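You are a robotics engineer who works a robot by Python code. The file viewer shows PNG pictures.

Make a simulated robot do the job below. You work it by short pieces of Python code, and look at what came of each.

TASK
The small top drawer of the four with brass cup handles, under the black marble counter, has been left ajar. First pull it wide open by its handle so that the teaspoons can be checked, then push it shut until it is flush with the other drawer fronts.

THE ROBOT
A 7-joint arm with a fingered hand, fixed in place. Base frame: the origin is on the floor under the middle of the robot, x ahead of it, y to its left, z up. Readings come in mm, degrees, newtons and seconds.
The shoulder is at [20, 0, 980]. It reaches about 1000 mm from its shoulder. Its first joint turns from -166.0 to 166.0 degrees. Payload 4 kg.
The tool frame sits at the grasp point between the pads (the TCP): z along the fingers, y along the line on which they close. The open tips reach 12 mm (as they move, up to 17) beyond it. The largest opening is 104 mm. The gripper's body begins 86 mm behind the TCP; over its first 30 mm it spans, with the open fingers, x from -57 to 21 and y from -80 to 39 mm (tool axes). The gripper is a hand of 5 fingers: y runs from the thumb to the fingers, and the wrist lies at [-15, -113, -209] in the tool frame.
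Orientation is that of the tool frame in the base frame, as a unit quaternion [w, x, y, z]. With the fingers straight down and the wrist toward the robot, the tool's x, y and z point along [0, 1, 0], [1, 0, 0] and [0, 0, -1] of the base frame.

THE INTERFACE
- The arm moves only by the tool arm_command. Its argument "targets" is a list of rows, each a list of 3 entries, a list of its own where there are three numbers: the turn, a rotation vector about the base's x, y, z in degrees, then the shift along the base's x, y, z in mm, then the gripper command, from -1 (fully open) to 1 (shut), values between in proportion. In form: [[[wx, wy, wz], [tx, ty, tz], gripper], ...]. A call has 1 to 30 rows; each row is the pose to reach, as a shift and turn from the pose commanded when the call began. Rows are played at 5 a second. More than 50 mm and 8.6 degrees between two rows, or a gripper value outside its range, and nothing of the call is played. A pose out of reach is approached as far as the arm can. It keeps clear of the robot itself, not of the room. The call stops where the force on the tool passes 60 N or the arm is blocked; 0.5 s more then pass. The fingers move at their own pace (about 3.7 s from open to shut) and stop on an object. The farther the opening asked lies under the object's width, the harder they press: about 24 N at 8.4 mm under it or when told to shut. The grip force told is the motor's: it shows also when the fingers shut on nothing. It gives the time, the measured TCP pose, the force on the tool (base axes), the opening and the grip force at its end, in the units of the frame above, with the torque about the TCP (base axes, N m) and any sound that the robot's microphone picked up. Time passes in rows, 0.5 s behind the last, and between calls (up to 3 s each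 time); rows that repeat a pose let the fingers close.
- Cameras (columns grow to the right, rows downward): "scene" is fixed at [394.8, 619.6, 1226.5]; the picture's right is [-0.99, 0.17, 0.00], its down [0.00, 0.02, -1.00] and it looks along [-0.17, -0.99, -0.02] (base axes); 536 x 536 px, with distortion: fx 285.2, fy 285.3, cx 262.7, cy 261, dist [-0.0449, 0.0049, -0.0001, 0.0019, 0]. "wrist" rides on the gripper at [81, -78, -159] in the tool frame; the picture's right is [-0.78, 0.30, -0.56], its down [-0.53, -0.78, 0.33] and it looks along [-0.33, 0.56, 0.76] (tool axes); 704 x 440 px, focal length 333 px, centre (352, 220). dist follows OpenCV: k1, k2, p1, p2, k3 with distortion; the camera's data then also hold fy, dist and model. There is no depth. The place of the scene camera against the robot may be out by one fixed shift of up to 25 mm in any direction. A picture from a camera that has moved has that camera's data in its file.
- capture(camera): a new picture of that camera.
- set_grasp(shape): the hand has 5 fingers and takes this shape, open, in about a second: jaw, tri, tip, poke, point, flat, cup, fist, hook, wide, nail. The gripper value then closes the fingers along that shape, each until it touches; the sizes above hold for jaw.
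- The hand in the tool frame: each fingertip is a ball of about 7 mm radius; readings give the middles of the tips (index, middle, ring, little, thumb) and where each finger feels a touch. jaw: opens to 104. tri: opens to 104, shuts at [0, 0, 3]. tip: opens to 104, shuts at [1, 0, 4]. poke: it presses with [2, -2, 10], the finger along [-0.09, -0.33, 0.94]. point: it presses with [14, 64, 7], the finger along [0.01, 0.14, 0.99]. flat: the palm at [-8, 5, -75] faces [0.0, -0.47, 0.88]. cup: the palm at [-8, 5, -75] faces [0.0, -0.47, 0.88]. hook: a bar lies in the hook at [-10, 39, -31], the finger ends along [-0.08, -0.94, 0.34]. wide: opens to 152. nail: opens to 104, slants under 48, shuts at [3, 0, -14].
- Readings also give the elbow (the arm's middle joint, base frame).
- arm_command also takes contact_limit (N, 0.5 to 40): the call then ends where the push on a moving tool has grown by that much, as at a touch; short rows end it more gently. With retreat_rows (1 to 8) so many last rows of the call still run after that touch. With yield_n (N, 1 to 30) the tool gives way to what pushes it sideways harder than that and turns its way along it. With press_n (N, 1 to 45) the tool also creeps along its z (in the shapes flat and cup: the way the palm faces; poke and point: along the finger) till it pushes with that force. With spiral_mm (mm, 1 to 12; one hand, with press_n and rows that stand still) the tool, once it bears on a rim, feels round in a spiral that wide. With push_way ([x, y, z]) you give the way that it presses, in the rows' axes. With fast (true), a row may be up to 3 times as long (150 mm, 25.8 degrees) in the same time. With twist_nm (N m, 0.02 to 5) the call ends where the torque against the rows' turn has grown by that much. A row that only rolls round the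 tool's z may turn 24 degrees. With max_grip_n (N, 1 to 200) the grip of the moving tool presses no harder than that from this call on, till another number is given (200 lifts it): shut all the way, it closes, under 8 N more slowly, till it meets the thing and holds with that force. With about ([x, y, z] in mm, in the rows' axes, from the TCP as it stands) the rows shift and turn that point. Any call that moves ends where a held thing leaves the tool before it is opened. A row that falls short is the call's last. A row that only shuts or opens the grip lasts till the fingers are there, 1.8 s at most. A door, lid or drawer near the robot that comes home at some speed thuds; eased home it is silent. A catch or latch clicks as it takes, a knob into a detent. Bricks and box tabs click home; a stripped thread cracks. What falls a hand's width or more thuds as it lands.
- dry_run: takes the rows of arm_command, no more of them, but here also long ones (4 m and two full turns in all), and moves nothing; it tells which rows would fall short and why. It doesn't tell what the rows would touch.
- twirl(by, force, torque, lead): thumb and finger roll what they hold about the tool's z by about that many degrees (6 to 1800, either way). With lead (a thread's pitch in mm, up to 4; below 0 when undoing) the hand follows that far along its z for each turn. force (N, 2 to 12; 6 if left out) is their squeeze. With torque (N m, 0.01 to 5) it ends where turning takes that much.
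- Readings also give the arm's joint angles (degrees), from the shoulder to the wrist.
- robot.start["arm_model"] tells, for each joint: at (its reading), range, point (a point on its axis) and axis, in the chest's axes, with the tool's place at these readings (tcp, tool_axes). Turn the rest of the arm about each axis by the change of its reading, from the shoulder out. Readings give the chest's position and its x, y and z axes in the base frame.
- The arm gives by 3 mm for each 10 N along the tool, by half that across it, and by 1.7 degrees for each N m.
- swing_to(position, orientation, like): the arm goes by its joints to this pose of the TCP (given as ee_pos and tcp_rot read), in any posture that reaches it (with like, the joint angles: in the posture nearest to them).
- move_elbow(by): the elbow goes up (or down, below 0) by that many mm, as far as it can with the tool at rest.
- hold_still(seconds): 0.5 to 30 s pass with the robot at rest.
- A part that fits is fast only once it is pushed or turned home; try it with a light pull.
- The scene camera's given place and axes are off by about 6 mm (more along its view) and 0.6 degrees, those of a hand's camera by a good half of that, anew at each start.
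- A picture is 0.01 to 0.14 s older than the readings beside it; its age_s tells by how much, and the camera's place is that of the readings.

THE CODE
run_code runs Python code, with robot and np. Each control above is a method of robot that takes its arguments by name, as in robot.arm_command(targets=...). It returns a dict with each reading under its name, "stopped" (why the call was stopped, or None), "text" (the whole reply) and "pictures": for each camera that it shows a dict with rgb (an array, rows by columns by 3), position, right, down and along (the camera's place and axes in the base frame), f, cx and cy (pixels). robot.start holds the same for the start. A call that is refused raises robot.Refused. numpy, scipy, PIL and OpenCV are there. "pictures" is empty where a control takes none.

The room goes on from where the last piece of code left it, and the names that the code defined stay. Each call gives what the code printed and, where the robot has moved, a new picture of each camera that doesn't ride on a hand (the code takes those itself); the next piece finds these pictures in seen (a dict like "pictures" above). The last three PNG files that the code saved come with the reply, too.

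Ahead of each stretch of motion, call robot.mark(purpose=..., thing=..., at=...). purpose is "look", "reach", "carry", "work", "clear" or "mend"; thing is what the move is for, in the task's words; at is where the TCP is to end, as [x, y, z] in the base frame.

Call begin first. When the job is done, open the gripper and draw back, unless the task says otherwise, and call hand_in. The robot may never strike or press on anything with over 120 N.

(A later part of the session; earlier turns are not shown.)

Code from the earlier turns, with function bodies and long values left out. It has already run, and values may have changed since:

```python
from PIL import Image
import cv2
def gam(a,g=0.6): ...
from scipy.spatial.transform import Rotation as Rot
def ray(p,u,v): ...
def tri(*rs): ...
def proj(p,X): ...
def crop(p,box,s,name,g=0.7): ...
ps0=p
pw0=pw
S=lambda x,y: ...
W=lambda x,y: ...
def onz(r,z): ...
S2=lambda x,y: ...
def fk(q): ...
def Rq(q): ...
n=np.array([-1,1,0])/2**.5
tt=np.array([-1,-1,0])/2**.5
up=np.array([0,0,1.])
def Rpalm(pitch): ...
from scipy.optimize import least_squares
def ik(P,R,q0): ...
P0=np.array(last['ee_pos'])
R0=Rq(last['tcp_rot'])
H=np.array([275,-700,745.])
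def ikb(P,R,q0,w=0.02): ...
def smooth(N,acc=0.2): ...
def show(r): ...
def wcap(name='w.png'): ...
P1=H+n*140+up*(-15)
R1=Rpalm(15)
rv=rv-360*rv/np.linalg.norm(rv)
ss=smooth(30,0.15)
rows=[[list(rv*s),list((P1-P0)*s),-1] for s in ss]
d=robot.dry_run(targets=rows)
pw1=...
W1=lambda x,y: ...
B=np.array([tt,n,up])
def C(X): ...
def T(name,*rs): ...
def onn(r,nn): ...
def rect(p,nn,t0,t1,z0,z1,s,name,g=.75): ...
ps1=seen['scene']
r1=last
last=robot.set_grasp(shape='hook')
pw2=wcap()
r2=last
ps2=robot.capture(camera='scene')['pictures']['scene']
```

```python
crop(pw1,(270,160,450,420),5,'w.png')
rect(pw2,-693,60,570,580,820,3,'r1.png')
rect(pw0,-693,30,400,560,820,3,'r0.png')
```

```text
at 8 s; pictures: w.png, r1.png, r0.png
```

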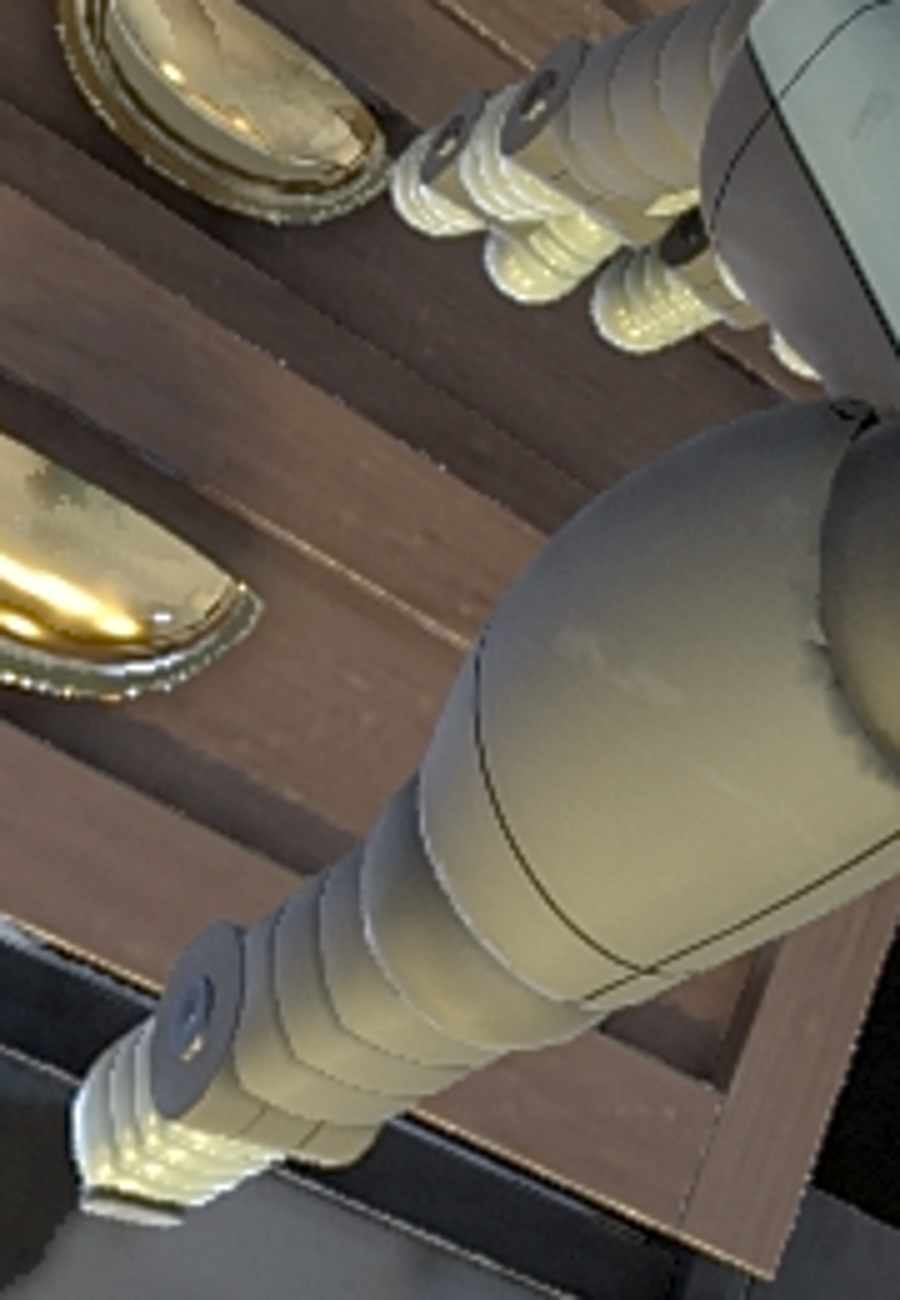

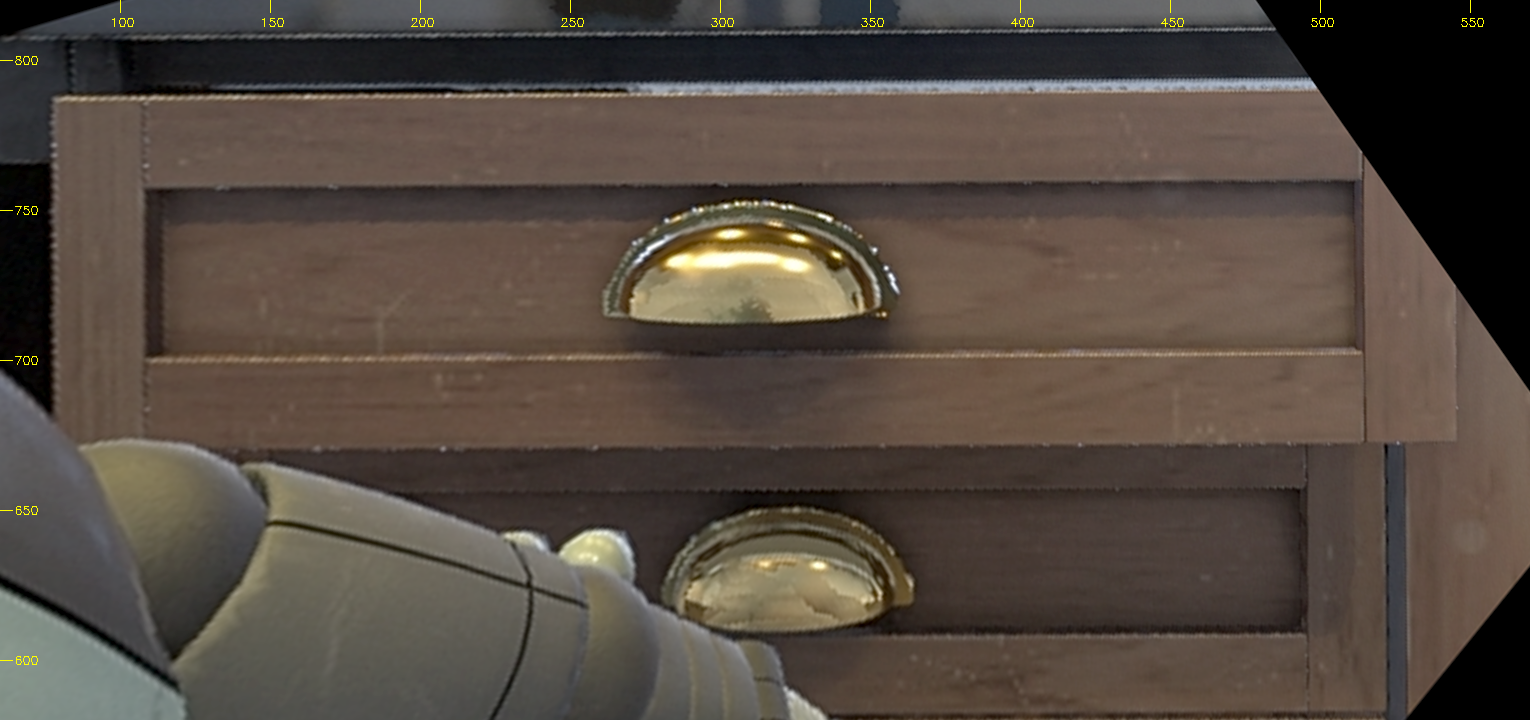

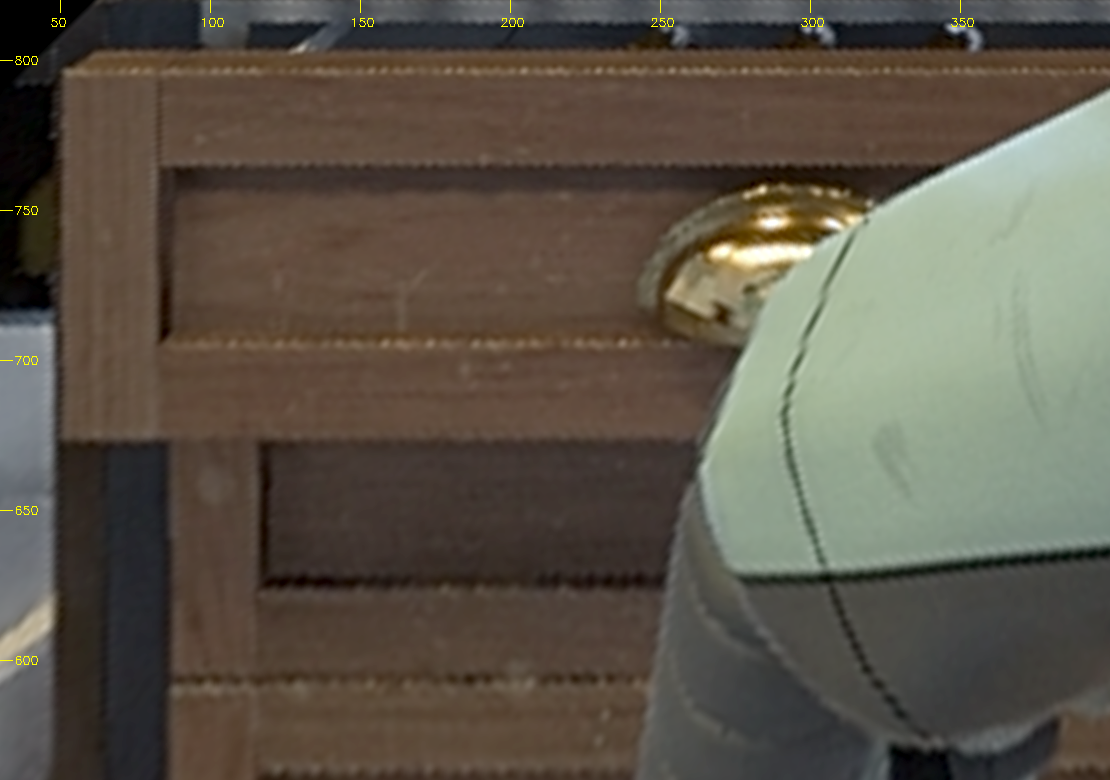

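```python
def rp(p,nn,t0,z1,s): return lambda x,y: proj(p,(t0+x/s)*tt+nn*n+(z1-y/s)*up)
a0=rp(pw0,-693,30,820,3);a2=rp(pw2,-693,60,820,3)
sS=lambda x,y:np.array([180+x/9-.5,325+y/9-.5]); sS2=lambda x,y:np.array([170+x/5-.5,290+y/5-.5]); s10=lambda x,y:np.array([220+x/10-.5,330+y/10-.5])
h2=lambda x,y:np.array([x/2-.5,y/2-.5])
names=['yaw','tc','nf','zt','w','h','fr','nc','z2','z3','z4']
g0=np.array([0,300,-710,792,494,123,32,-765,545,420,110.])
def pts(g):
    yaw,tc,nf,zt,w,h,fr,nc,z2,z3,z4=g
    Rz=Rot.from_euler('z',yaw,degrees=True).as_matrix();O=tc*tt+nf*n
    F=lambda a,b,z:O+Rz@(a*tt+b*n)+z*up
    return dict(TL=F(-w/2,0,zt),TR=F(w/2,0,zt),BL=F(-w/2,0,zt-h),BR=F(w/2,0,zt-h),
      iTL=F(-w/2+fr,0,zt-fr),iTR=F(w/2-fr,0,zt-fr),iBL=F(-w/2+fr,0,zt-h+fr),iBR=F(w/2-fr,0,zt-h+fr),
      L2=F(-w/2,nc-nf,z2),R2=F(w/2,nc-nf,z2),iL2=F(-w/2+fr,nc-nf,z2+fr),iR2=F(w/2-fr,nc-nf,z2+fr),L3=F(-w/2,nc-nf,z3),L4=F(-w/2,nc-nf,z4),R4=F(w/2,nc-nf,z4))
def tip(r,i): return np.array(r['ee_pos'])+Rq(r['tcp_rot'])@r['fingertips'][i]
c5=lambda x,y:np.array([270+x/5-.5,160+y/5-.5])
cams={'w0':pw0,'w2':pw2,'s':ps0}
obs=[('w0','TL',a0(63,72),.5),('w0','BL',a0(60,441),.5),('w0','iTL',a0(160,168),.5),('w0','iBL',a0(159,345),.5),('w0','L2',a0(169,685),.5),('w0','iL2',a0(257,589),.5),
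('w0','L3',np.array([330+72/4-.5,503/4-.5]),.8),('w0','L4',np.array([306,167]),1.5),
('w2','TL',a2(54,99),.5),('w2','iTL',a2(145,189),.5),('w2','iBL',a2(146,359),.5),('w2','iTR',a2(1363,179),.5),('w2','iBR',a2(1363,352),.5),('w2','BR',a2(1457,441),.5),('w2','R2',a2(1387,712),.7),('w2','iR2',a2(1307,633),.5),('w2','L4',h2(1037,145),1),
('s','TL',sS(188,307),.6),('s','BL',sS(190,583),.6),('s','TR',sS(808,72),.6),('s','L2',sS(115,812),.8),('s','iTR',sS(783,140),.7),('s','iBR',sS(783,237),.7),('s','L3',sS(120,1075),1),('s','L4',sS2(122,1050),1),('s','R4',sS2(456,762),1),
('s',tip(r1,4),s10(513,232),.6),('s',tip(r2,0),s10(505,435),.6),('s',tip(r1,2),s10(420,490),.8),
('w2',tip(r1,0),c5(440,188),2.5),('w2',tip(r1,1),c5(534,256),2.5),('w2',tip(r1,2),c5(638,305),2.5)]
def adj(p,dp,dr,local=True):
    M=np.column_stack([p['right'],p['down'],p['along']]);q=dict(p)
    M2=M@Rot.from_rotvec(dr,degrees=True).as_matrix()
    q['position']=np.array(p['position'])+M@dp;q['right'],q['down'],q['along']=M2.T;return q
def fit():
    ws=[k for k in cams if k!='s']
    def cm(x):
        c={'s':adj(ps0,x[11:14],x[14:17])}
        for i,k in enumerate(ws): c[k]=adj(cams[k],x[17:20]+x[23+6*i:26+6*i],x[20:23]+x[26+6*i:29+6*i])
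        return c
    def f(x):
        P=pts(x[:11]);c=cm(x)
        r=[(proj(c[k],P[m] if isinstance(m,str) else m)-uv)/s for k,m,uv,s in obs]
        return np.r_[np.concatenate(r),x[11:14]/13,x[14:17]/.5,x[17:20]/2.5,x[20:23]/.35,x[23:]/np.tile([.7]*3+[.08]*3,len(ws))]
    res=least_squares(f,np.r_[g0,np.zeros(12+6*len(ws))])
    sd=np.sqrt(np.diag(np.linalg.inv(res.jac.T@res.jac)))
    for a,b,c in zip(names,res.x,sd):print(a,round(b,1),'+-',round(c,1))
    print(res.x[11:].round(2),res.cost);print(res.fun[:2*len(obs)].round(1))
    return res.x,cm(res.x)
X,cc=fit()
```

```text
yaw -0.0 +- 0.2
tc 300.7 +- 1.0
nf -709.2 +- 2.1
zt 792.9 +- 1.1
w 495.5 +- 3.3
h 125.2 +- 0.9
fr 32.4 +- 0.3
nc -769.0 +- 2.5
z2 539.1 +- 1.8
z3 409.7 +- 3.2
z4 154.7 +- 4.7
[-2.73  9.7  -4.55 -0.1  -0.41 -0.14  2.78  2.6  -1.41 -0.37  0.32  0.29
  0.07  0.09  0.05 -0.01  0.01  0.02  0.14  0.11 -0.16 -0.01  0.01 -0.  ] 11.964926296991871
[-0.   0.3  0.3  0.5 -0.  -0.5 -0.2 -0.2  1.3 -0.4 -0.7  1.1 -0.7 -0.7
 -0.5 -0.4 -0.   0.4 -0.1  0.1 -0.1 -0.1  0.7  0.4 -1.4  0.3  1.  -0.6
 -0.1  0.4 -0.3 -0.6  0.1 -0.2  0.3  1.1  0.5  0.1  0.7  0.3 -0.7  0.2
 -0.4 -0.1 -0.4  0.4 -0.6  0.1 -0.4  0.1  0.1 -0.7 -0.1 -0.5  0.3 -1.1
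 -0.2 -0.   0.4 -0.1  0.2 -0.2  0.4 -0.2]
at 8 s; pictures: none, as the robot has not moved
```

```python
for nn in(-716,-709,-690):
  print(nn,[onn(ray(cc['w2'],*a2(*u)),nn) for u in((604,317),(888,318),(745,324),(755,200),(755,220),(622,315),(875,312))])
for u in((662,305),(680,330),(710,343),(740,347)):
  print([C(onz(ray(cc['w0'],*a0(*u)),z)) for z in(713,716)])
rect(cc['w2'],-776,230,380,280,660,3,'r1.png')
rect(cc['w0'],-716,230,380,680,780,6,'r0.png')
print(C(cc['w2']['position']),C(cc['w0']['position']))
```

```text
-716 [array([ 245.6, -716. ,  712.9]), array([ 348.1, -716. ,  711.8]), array([ 296.5, -716. ,  710. ]), array([ 300.5, -716. ,  754.7]), array([ 300.4, -716. ,  747.4]), array([ 252.1, -716. ,  713.5]), array([ 343.4, -716. ,  714. ])]
-709 [array([ 248.3, -709. ,  714. ]), array([ 348.7, -709. ,  712.9]), array([ 298.2, -709. ,  711.1]), array([ 302.1, -709. ,  754.9]), array([ 302. , -709. ,  747.8]), array([ 254.7, -709. ,  714.6]), array([ 344.2, -709. ,  715. ])]
-690 [array([ 255.7, -690. ,  716.9]), array([ 350.5, -690. ,  715.9]), array([ 302.8, -690. ,  714.3]), array([ 306.5, -690. ,  755.5]), array([ 306.4, -690. ,  748.9]), array([ 261.8, -690. ,  717.6]), array([ 346.2, -690. ,  717.9])]
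[array([ 255.9, -710. ,  713. ]), array([ 257.7, -704.7,  716. ])]
[array([ 266.6, -695.3,  713. ]), array([ 268.3, -690.1,  716. ])]
[array([ 278.8, -687.9,  713. ]), array([ 280.4, -682.9,  716. ])]
[array([ 289.3, -685.7,  713. ]), array([ 290.8, -680.7,  716. ])]
[ 380.  -372.1  766.5] [ 438.  -152.  1029.8]
at 8 s; pictures: r1.png, r0.png
```

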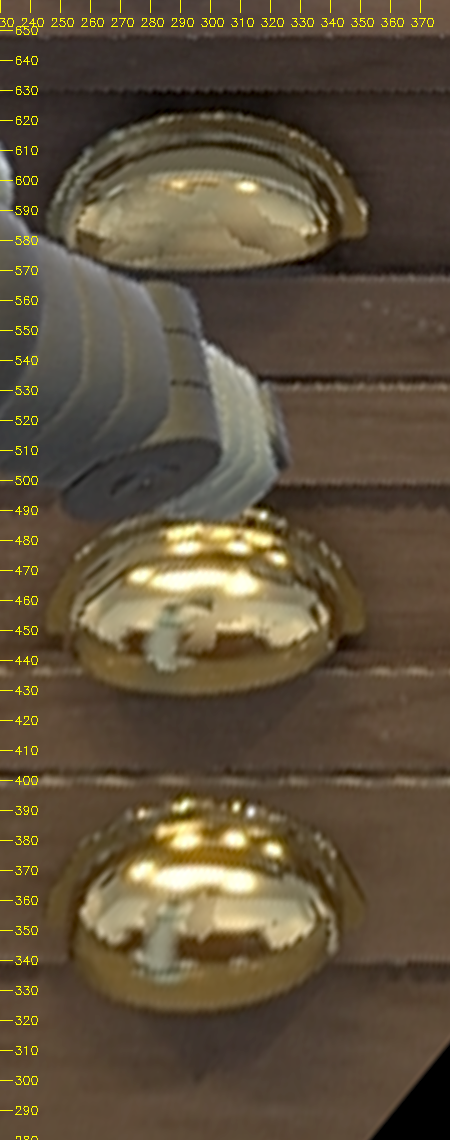

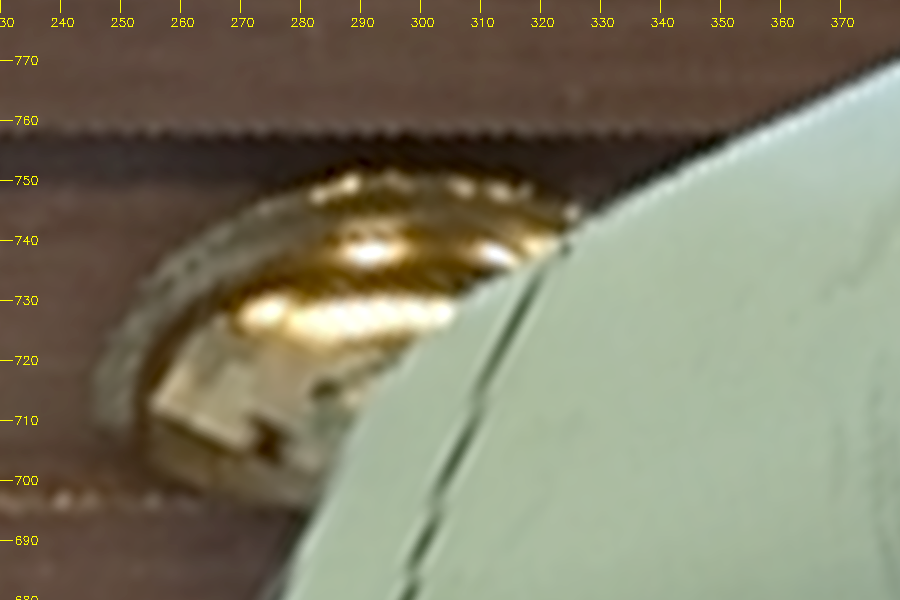

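```python
def Pw(t,nn,z): return t*tt+nn*n+z*up
cmdP,cmdR=P1.copy(),R1.copy()
def tips(r): return [C(tip(r,i)).tolist() for i in range(5)]
def rep(r):
    print('\n'.join(l for l in r['text'].split('\n') if not l.startswith(('chest','joints allow'))))
    print('TCP cab',C(r['ee_pos']),'F cab',C(r['contact_force']));print(tips(r))
def go(P,R,N,g=-1,acc=.25,**kw):
    global last
    Pc=np.array(last['ee_pos']);Rc=Rq(last['tcp_rot'])
    rv=Rot.from_matrix(R@Rc.T).as_rotvec(degrees=True) if R is not None else np.zeros(3)
    last=robot.arm_command(targets=[[list(rv*s),list((P-Pc)*s),g] for s in smooth(N,acc)],**kw);rep(last)
P=Pw(309.5,-668,736)
robot.mark(purpose='reach',thing='brass cup handle of the small top drawer',at=list(P))
go(P,Rpalm(0),9)
pw3=wcap();r3=last
c3=adj(pw3,X[17:20],X[20:23])
rect(c3,-709,30,560,640,820,3,'r1.png')
```

```text
t: 10.4
ee_pos: [254.5, -691.3, 734.4]
tcp_rot: [0.271, -0.27, 0.656, -0.651]
contact_force: [0.9, 0.4, -0.5]
wrist_torque: [0.0, 0.0, -0.01]
opening: 40.0
grasp_force: 0.0
shape: hook
fingertips: [[7.9, 33.3, -16.3], [-10.0, 36.8, -11.2], [-28.9, 31.4, -14.8], [-46.9, 20.8, -30.9], [48.6, 48.8, -41.1]]
joint angles: [97.6, 64.6, 26.3, 85.5, 112.9, 14.7, 22.2]
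elbow: [-26.7, -340.9, 1142.8]
TCP cab [ 308.9 -668.8  734.4] F cab [-0.9 -0.4 -0.5]
[[316.6, -652.3, 701.2], [298.7, -657.4, 697.7], [279.8, -653.8, 703.2], [261.9, -637.8, 714.0], [357.2, -627.4, 685.7]]
at 10 s; pictures: scene, w.png, r1.png
```

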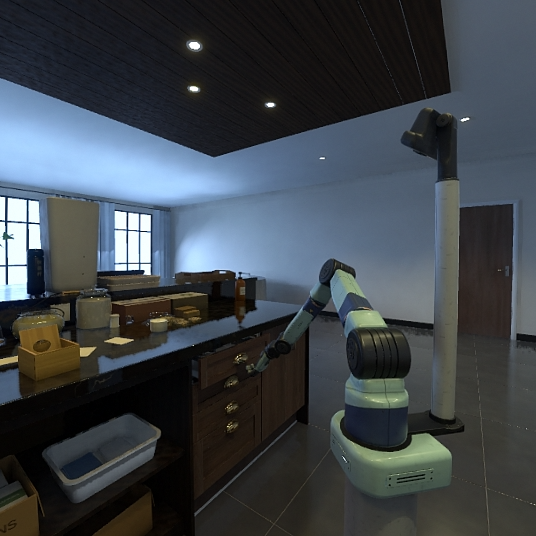

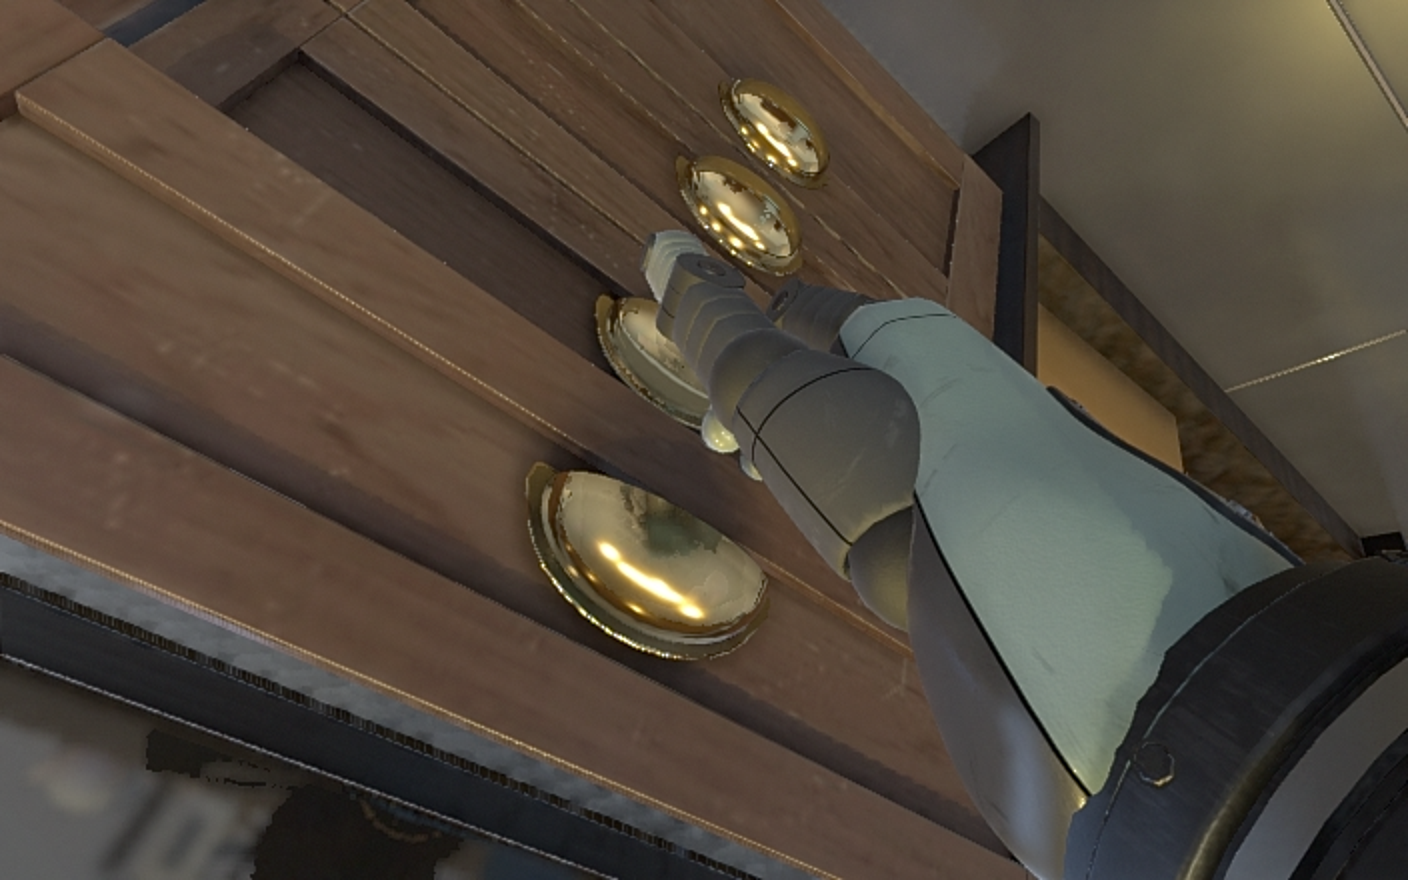

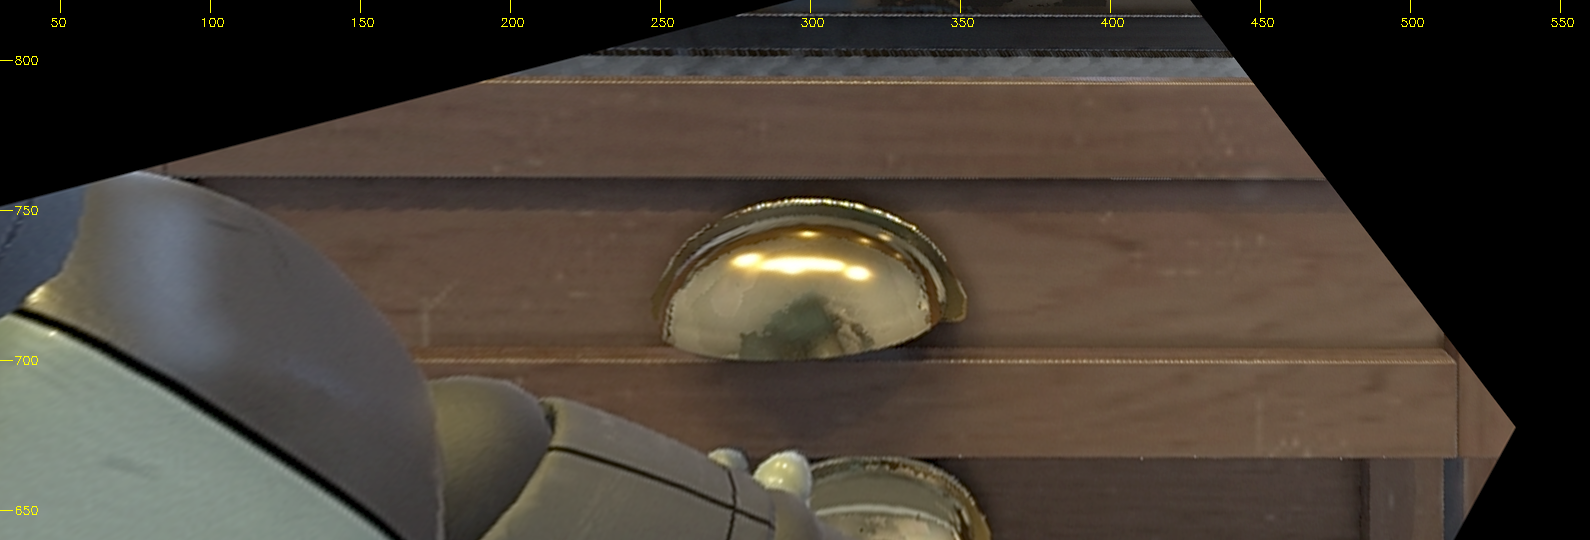

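```python
path=[(0.3,-5,-.4),(.6,-10,-.8),(1,-15,-1),(1,-20,-1),(1,-25,-1),(1,-30,-1),(1,-35,-1),(1,-39.5,-.5),(1,-43,2),(1,-44.5,6),(1,-45.3,10.5),(1,-46,15),(1,-46.6,19.5),(1,-47,23)]
robot.mark(purpose='reach',thing='brass cup handle of the small top drawer',at=list(np.array(last['ee_pos'])+Pw(*path[-1])))
last=robot.arm_command(targets=[[[0,0,0],list(Pw(*p_)),-1] for p_ in path],contact_limit=4);rep(last)
pw4=wcap();r4=last
rect(adj(pw4,X[17:20],X[20:23]),-709,30,560,640,820,3,'r1.png')
```

```text
t: 12.9
ee_pos: [279.2, -720.3, 733.7]
tcp_rot: [0.27, -0.269, 0.656, -0.651]
contact_force: [0.1, -0.3, 0.1]
wrist_torque: [-0.01, 0.01, 0.02]
opening: 40.0
grasp_force: 0.0
shape: hook
fingertips: [[7.9, 33.3, -16.3], [-10.0, 36.8, -11.2], [-28.9, 31.4, -14.8], [-46.9, 20.8, -29.9], [48.6, 48.8, -41.1]]
joint angles: [97.4, 69.0, 31.4, 78.1, 101.7, 9.0, 30.9]
elbow: [-23.7, -354.7, 1114.6]
stopped in row 10: the force on the tool changed by as much as was asked; the commanded pose now lies on the row's line, as far along as the tool got
TCP cab [ 311.9 -706.8  733.7] F cab [ 0.1 -0.3  0.1]
[[319.6, -690.2, 700.5], [301.7, -695.4, 697.0], [282.8, -691.9, 702.5], [264.8, -676.9, 713.3], [360.2, -665.2, 685.0]]
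at 13 s; pictures: scene, w.png, r1.png
```

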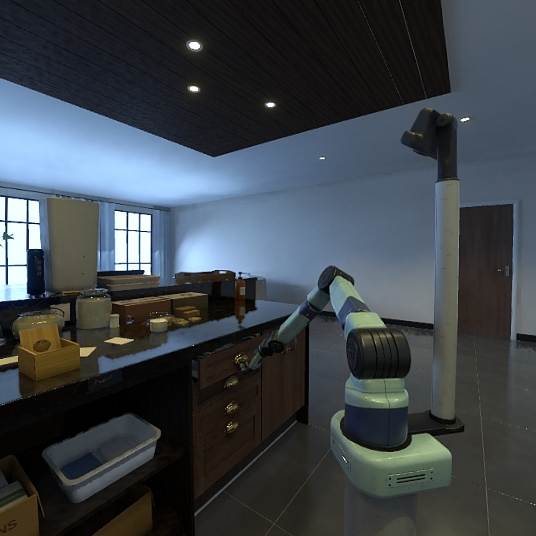

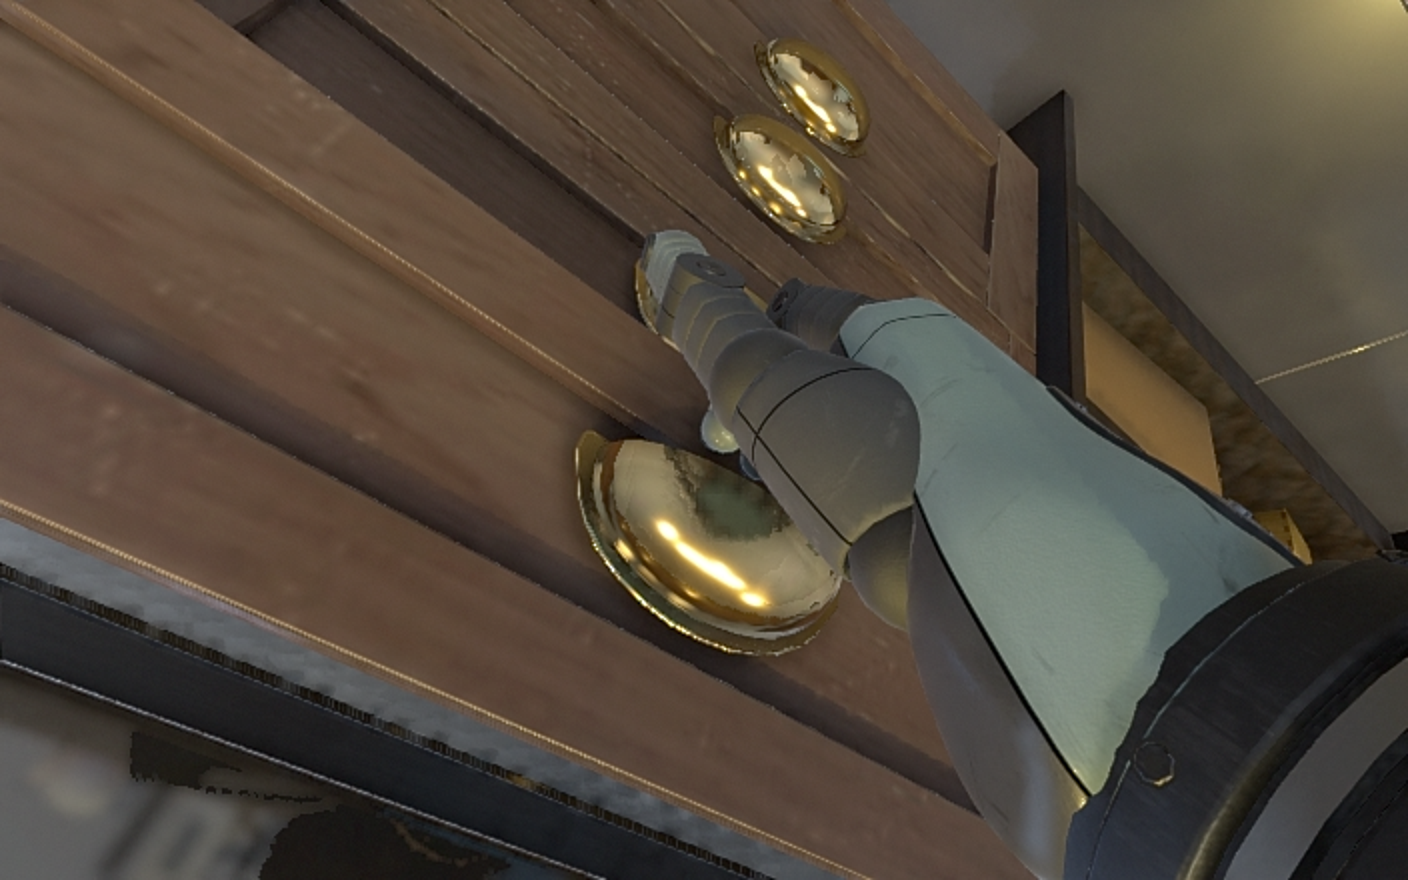

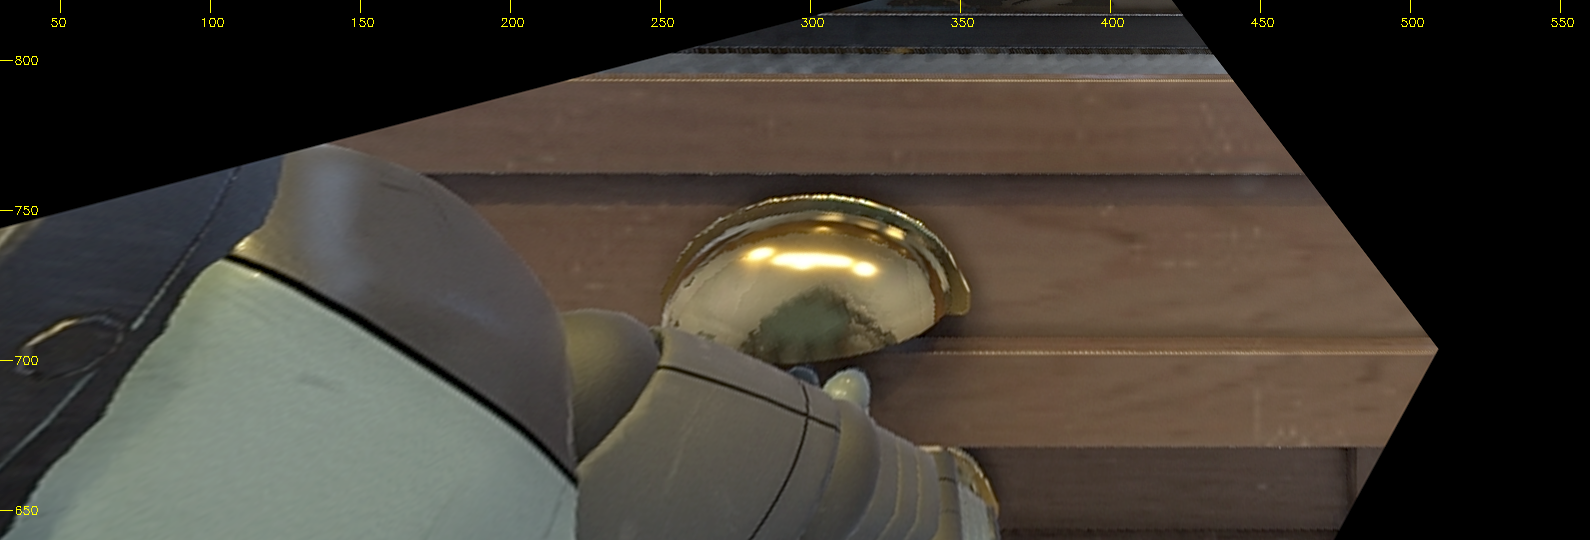

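```python
c4=adj(pw4,X[17:20],X[20:23])
a3=rp(c3,-709,30,820,3);a4=rp(c4,-709,30,820,3)
print(C(c3['position']),C(c4['position']))
for u in((664,330),(668,342),(680,349),(700,354),(740,359),(780,360),(830,357),(880,349),(910,340),(930,330),(942,322),(963,320)):
    print(C(onz(ray(c3,*a3(*u)),713.5)))
print('bottom edge',C(onz(ray(c3,*a3(1100,457)),667.6)),C(onz(ray(c4,*a4(1100,446)),667.6)))
print('rail edge',C(onz(ray(c3,*a3(1100,361)),700)),C(onz(ray(c4,*a4(1100,352)),700)))
print({k:v for k,v in last.items() if k not in('pictures','text')})
crop(seen['scene'],(220,335,290,390),14,'s1.png')
crop(pw4,(270,180,450,340),6,'w.png')
```

```text
[ 387.5 -508.1  815.6] [ 390.  -546.8  815. ]
[ 255.8 -702.3  713.5]
[ 261.9 -695.2  713.5]
[ 268.2 -691.3  713.5]
[ 275.8 -688.7  713.5]
[ 289.3 -686.   713.5]
[ 301.4 -685.5  713.5]
[ 315.4 -687.1  713.5]
[ 329.  -691.3  713.5]
[ 336.7 -696.4  713.5]
[ 341.5 -702.3  713.5]
[ 344.4 -707.4  713.5]
[ 351.  -708.7  713.5]
bottom edge [ 396.7 -709.1  667.6] [ 396.8 -713.2  667.6]
rail edge [ 396.6 -708.5  700. ] [ 396.8 -712.8  700. ]
{'stopped': "stopped in row 10: the force on the tool changed by as much as was asked; the commanded pose now lies on the row's line, as far along as the tool got", 't': 12.9, 'ee_pos': [279.2, -720.3, 733.7], 'tcp_rot': [0.27, -0.269, 0.656, -0.651], 'contact_force': [0.1, -0.3, 0.1], 'wrist_torque': [-0.01, 0.01, 0.02], 'opening': 40.0, 'grasp_force': 0.0, 'shape': 'hook', 'fingertips': [[7.9, 33.3, -16.3], [-10.0, 36.8, -11.2], [-28.9, 31.4, -14.8], [-46.9, 20.8, -29.9], [48.6, 48.8, -41.1]], 'joint angles': [97.4, 69.0, 31.4, 78.1, 101.7, 9.0, 30.9], 'elbow': [-23.7, -354.7, 1114.6], "joints allow a turn about the tool's z of": [0.0, 0.0], 'chest position': [0.0, 0.0, 980.3], 'chest axes': [[1.0, 0.0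, 0.0], [0.0, 1.0, 0.0], [0.0, 0.0, 1.0]], 'stopped in row 10': "the force on the tool changed by as much as was asked; the commanded pose now lies on the row's line, as far along as the tool got"}
at 13 s; pictures: s1.png, w.png
```

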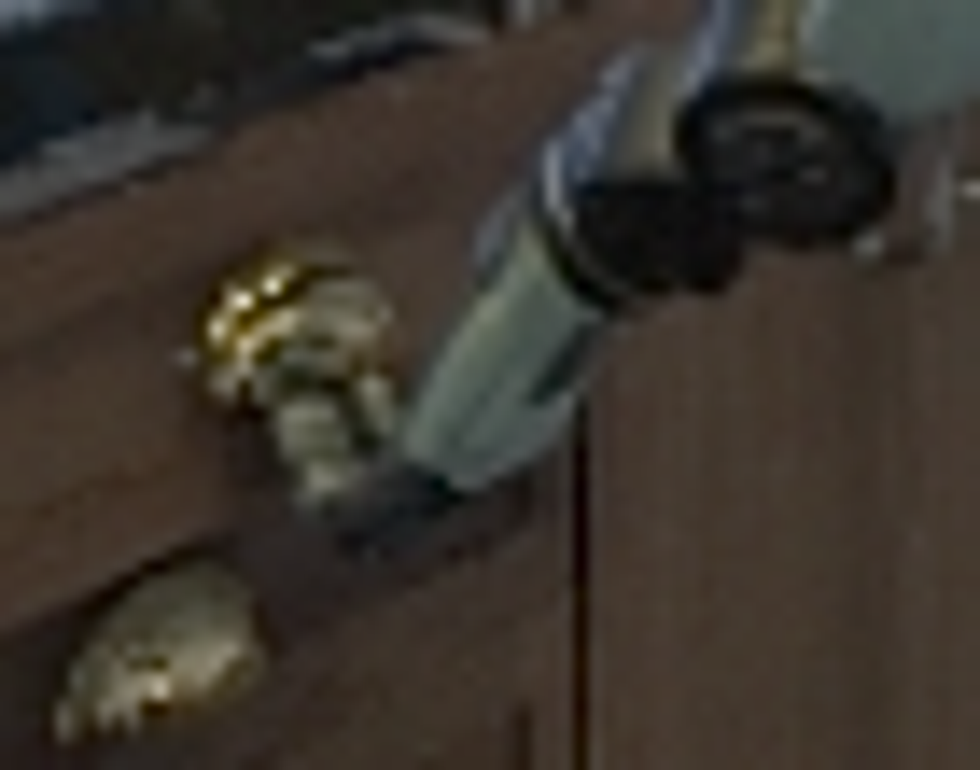

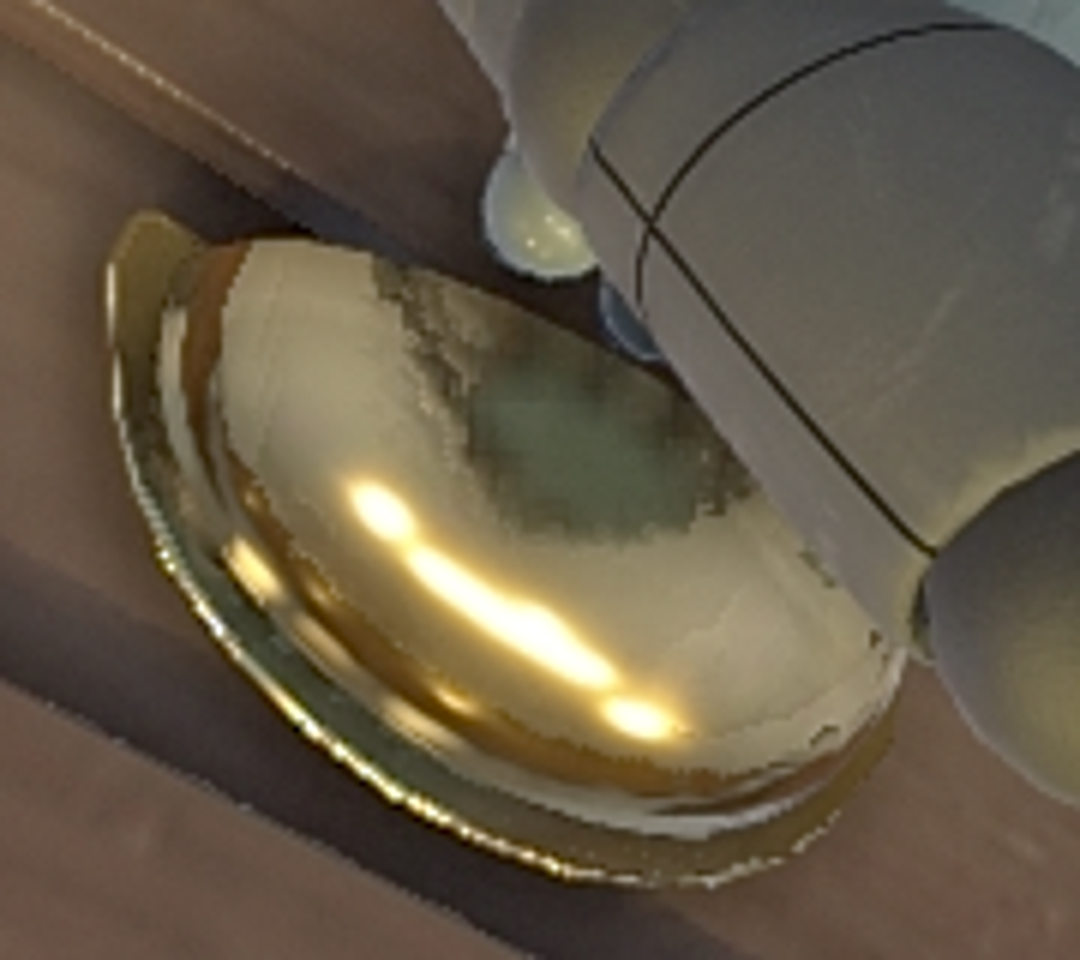

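```python
def rel(path,g=-1,**kw):
    global last
    last=robot.arm_command(targets=[[[0,0,0],list(Pw(*p_)),g] for p_ in path],**kw);rep(last)
robot.mark(purpose='reach',thing='brass cup handle of the small top drawer',at=list(np.array(last['ee_pos'])+Pw(-1.5,-6.5,2)))
rel([np.array([-1.5,-6.5,2])*s for s in (.3,.6,.85,1)])
pw5=wcap();r5=last;c5_=adj(pw5,X[17:20],X[20:23])
rect(c5_,-713,30,560,640,820,3,'r1.png')
```

```text
t: 14.2
ee_pos: [284.9, -721.0, 734.1]
tcp_rot: [0.271, -0.274, 0.655, -0.65]
contact_force: [-3.4, 2.4, -1.3]
wrist_torque: [-0.06, 0.05, 0.29]
opening: 39.9
grasp_force: 0.0
shape: hook
fingertips: [[7.9, 33.3, -16.3], [-10.0, 36.8, -11.2], [-28.9, 31.4, -14.8], [-47.6, 20.9, -31.0], [48.6, 48.8, -41.1]]
touch: [-, -, -, [-49.3, 17.0, -24.8], -]
joint angles: [97.4, 69.3, 32.3, 77.5, 98.8, 8.1, 33.0]
elbow: [-27.0, -351.6, 1114.9]
TCP cab [ 308.4 -711.3  734.1] F cab [ 0.7  4.1 -1.3]
[[316.4, -694.8, 700.9], [298.5, -699.7, 697.4], [279.6, -696.1, 702.8], [261.0, -679.8, 713.4], [357.3, -670.1, 685.7]]
at 14 s; pictures: scene, w.png, r1.png
```

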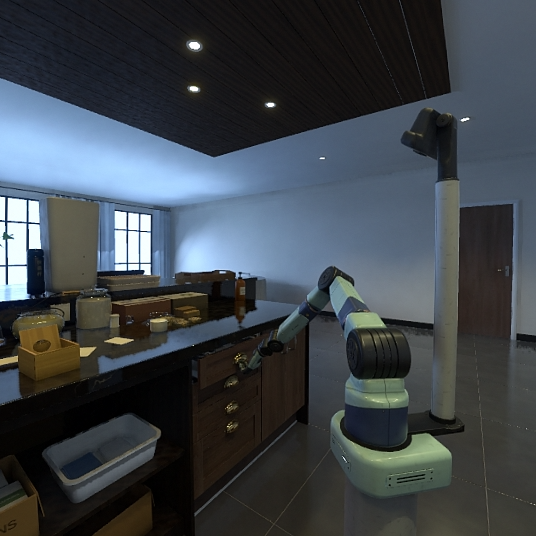

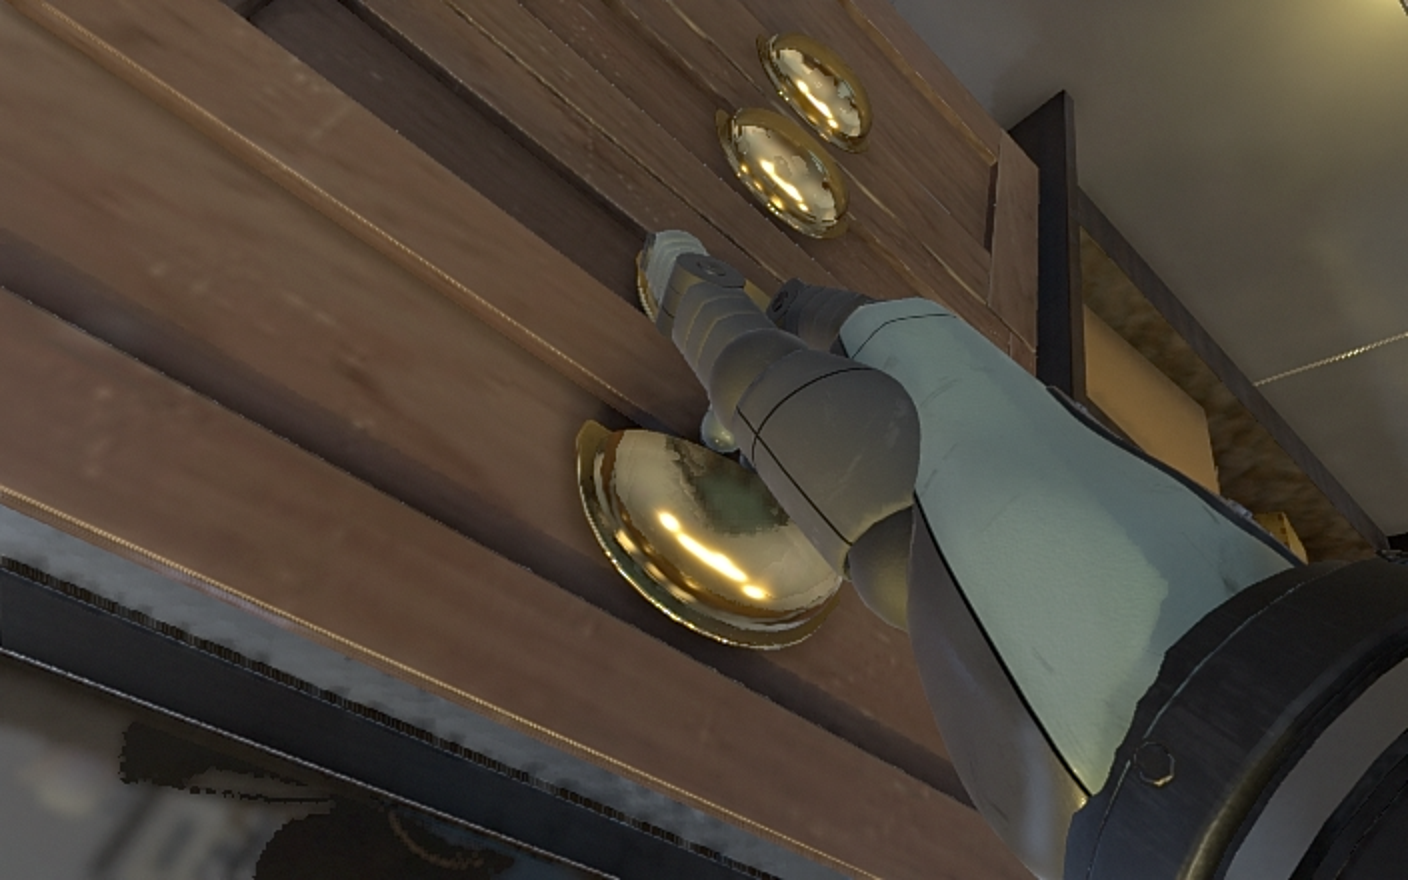

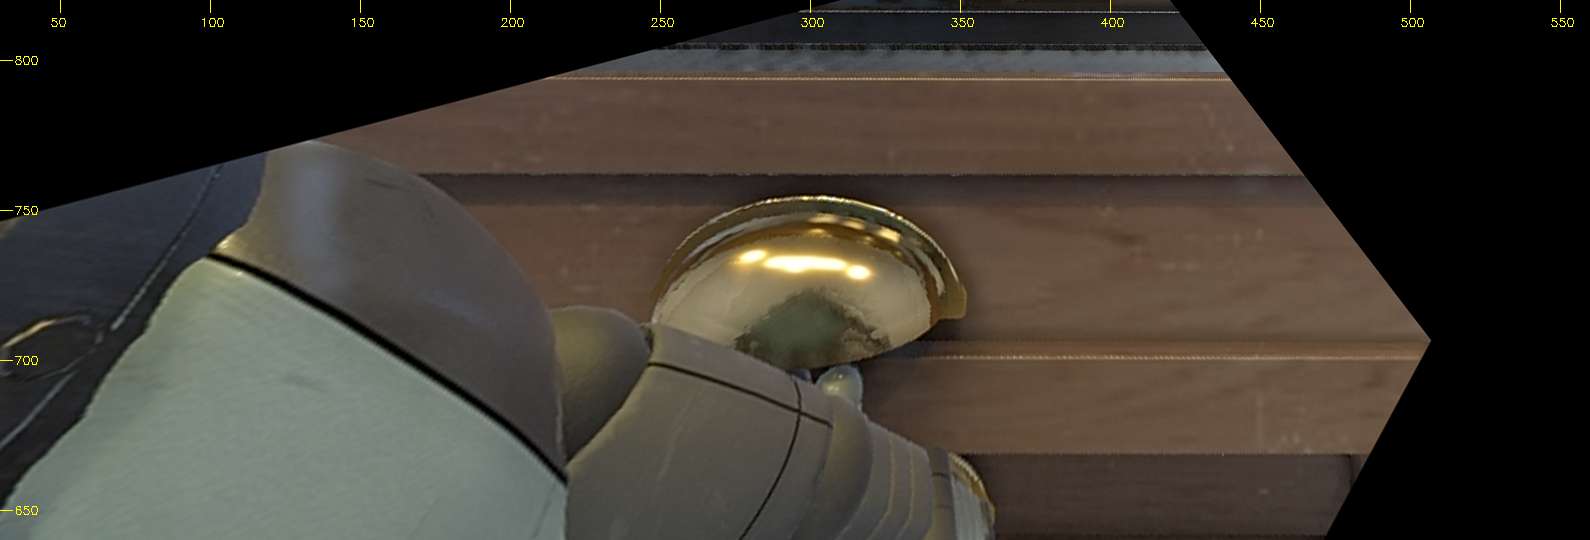

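```python
robot.mark(purpose='reach',thing='brass cup handle of the small top drawer',at=list(np.array(last['ee_pos'])+Pw(0,0,24)))
rel([(0,0,z) for z in (2,4,6,8,10,12,15,18,21,24)],contact_limit=7)
pw6=wcap();r6=last
```

```text
t: 16.7
ee_pos: [287.0, -722.2, 749.3]
tcp_rot: [-0.275, 0.275, -0.65, 0.653]
contact_force: [0.4, 1.5, -3.8]
wrist_torque: [-0.18, -0.14, 0.26]
opening: 39.8
grasp_force: 0.0
shape: hook
fingertips: [[7.7, 33.2, -17.3], [-10.0, 36.8, -11.2], [-28.4, 30.5, -16.2], [-46.5, 20.2, -30.8], [48.6, 48.8, -41.1]]
touch: [[9.8, 35.5, -22.7], -, [-28.0, 35.2, -22.1], [-47.4, 20.5, -25.4], -]
joint angles: [98.0, 68.2, 33.4, 77.8, 93.0, 7.8, 38.5]
elbow: [-27.1, -348.2, 1123.6]
stopped in row 10: the force on the tool changed by as much as was asked; the commanded pose now lies on the row's line, as far along as the tool got
TCP cab [ 307.7 -713.6  749.3] F cab [-1.3  0.8 -3.8]
[[315.7, -696.5, 716.0], [297.9, -702.4, 712.4], [279.6, -697.2, 718.7], [261.7, -682.3, 728.9], [357.0, -673.4, 700.4]]
at 17 s; pictures: scene, w.png
```

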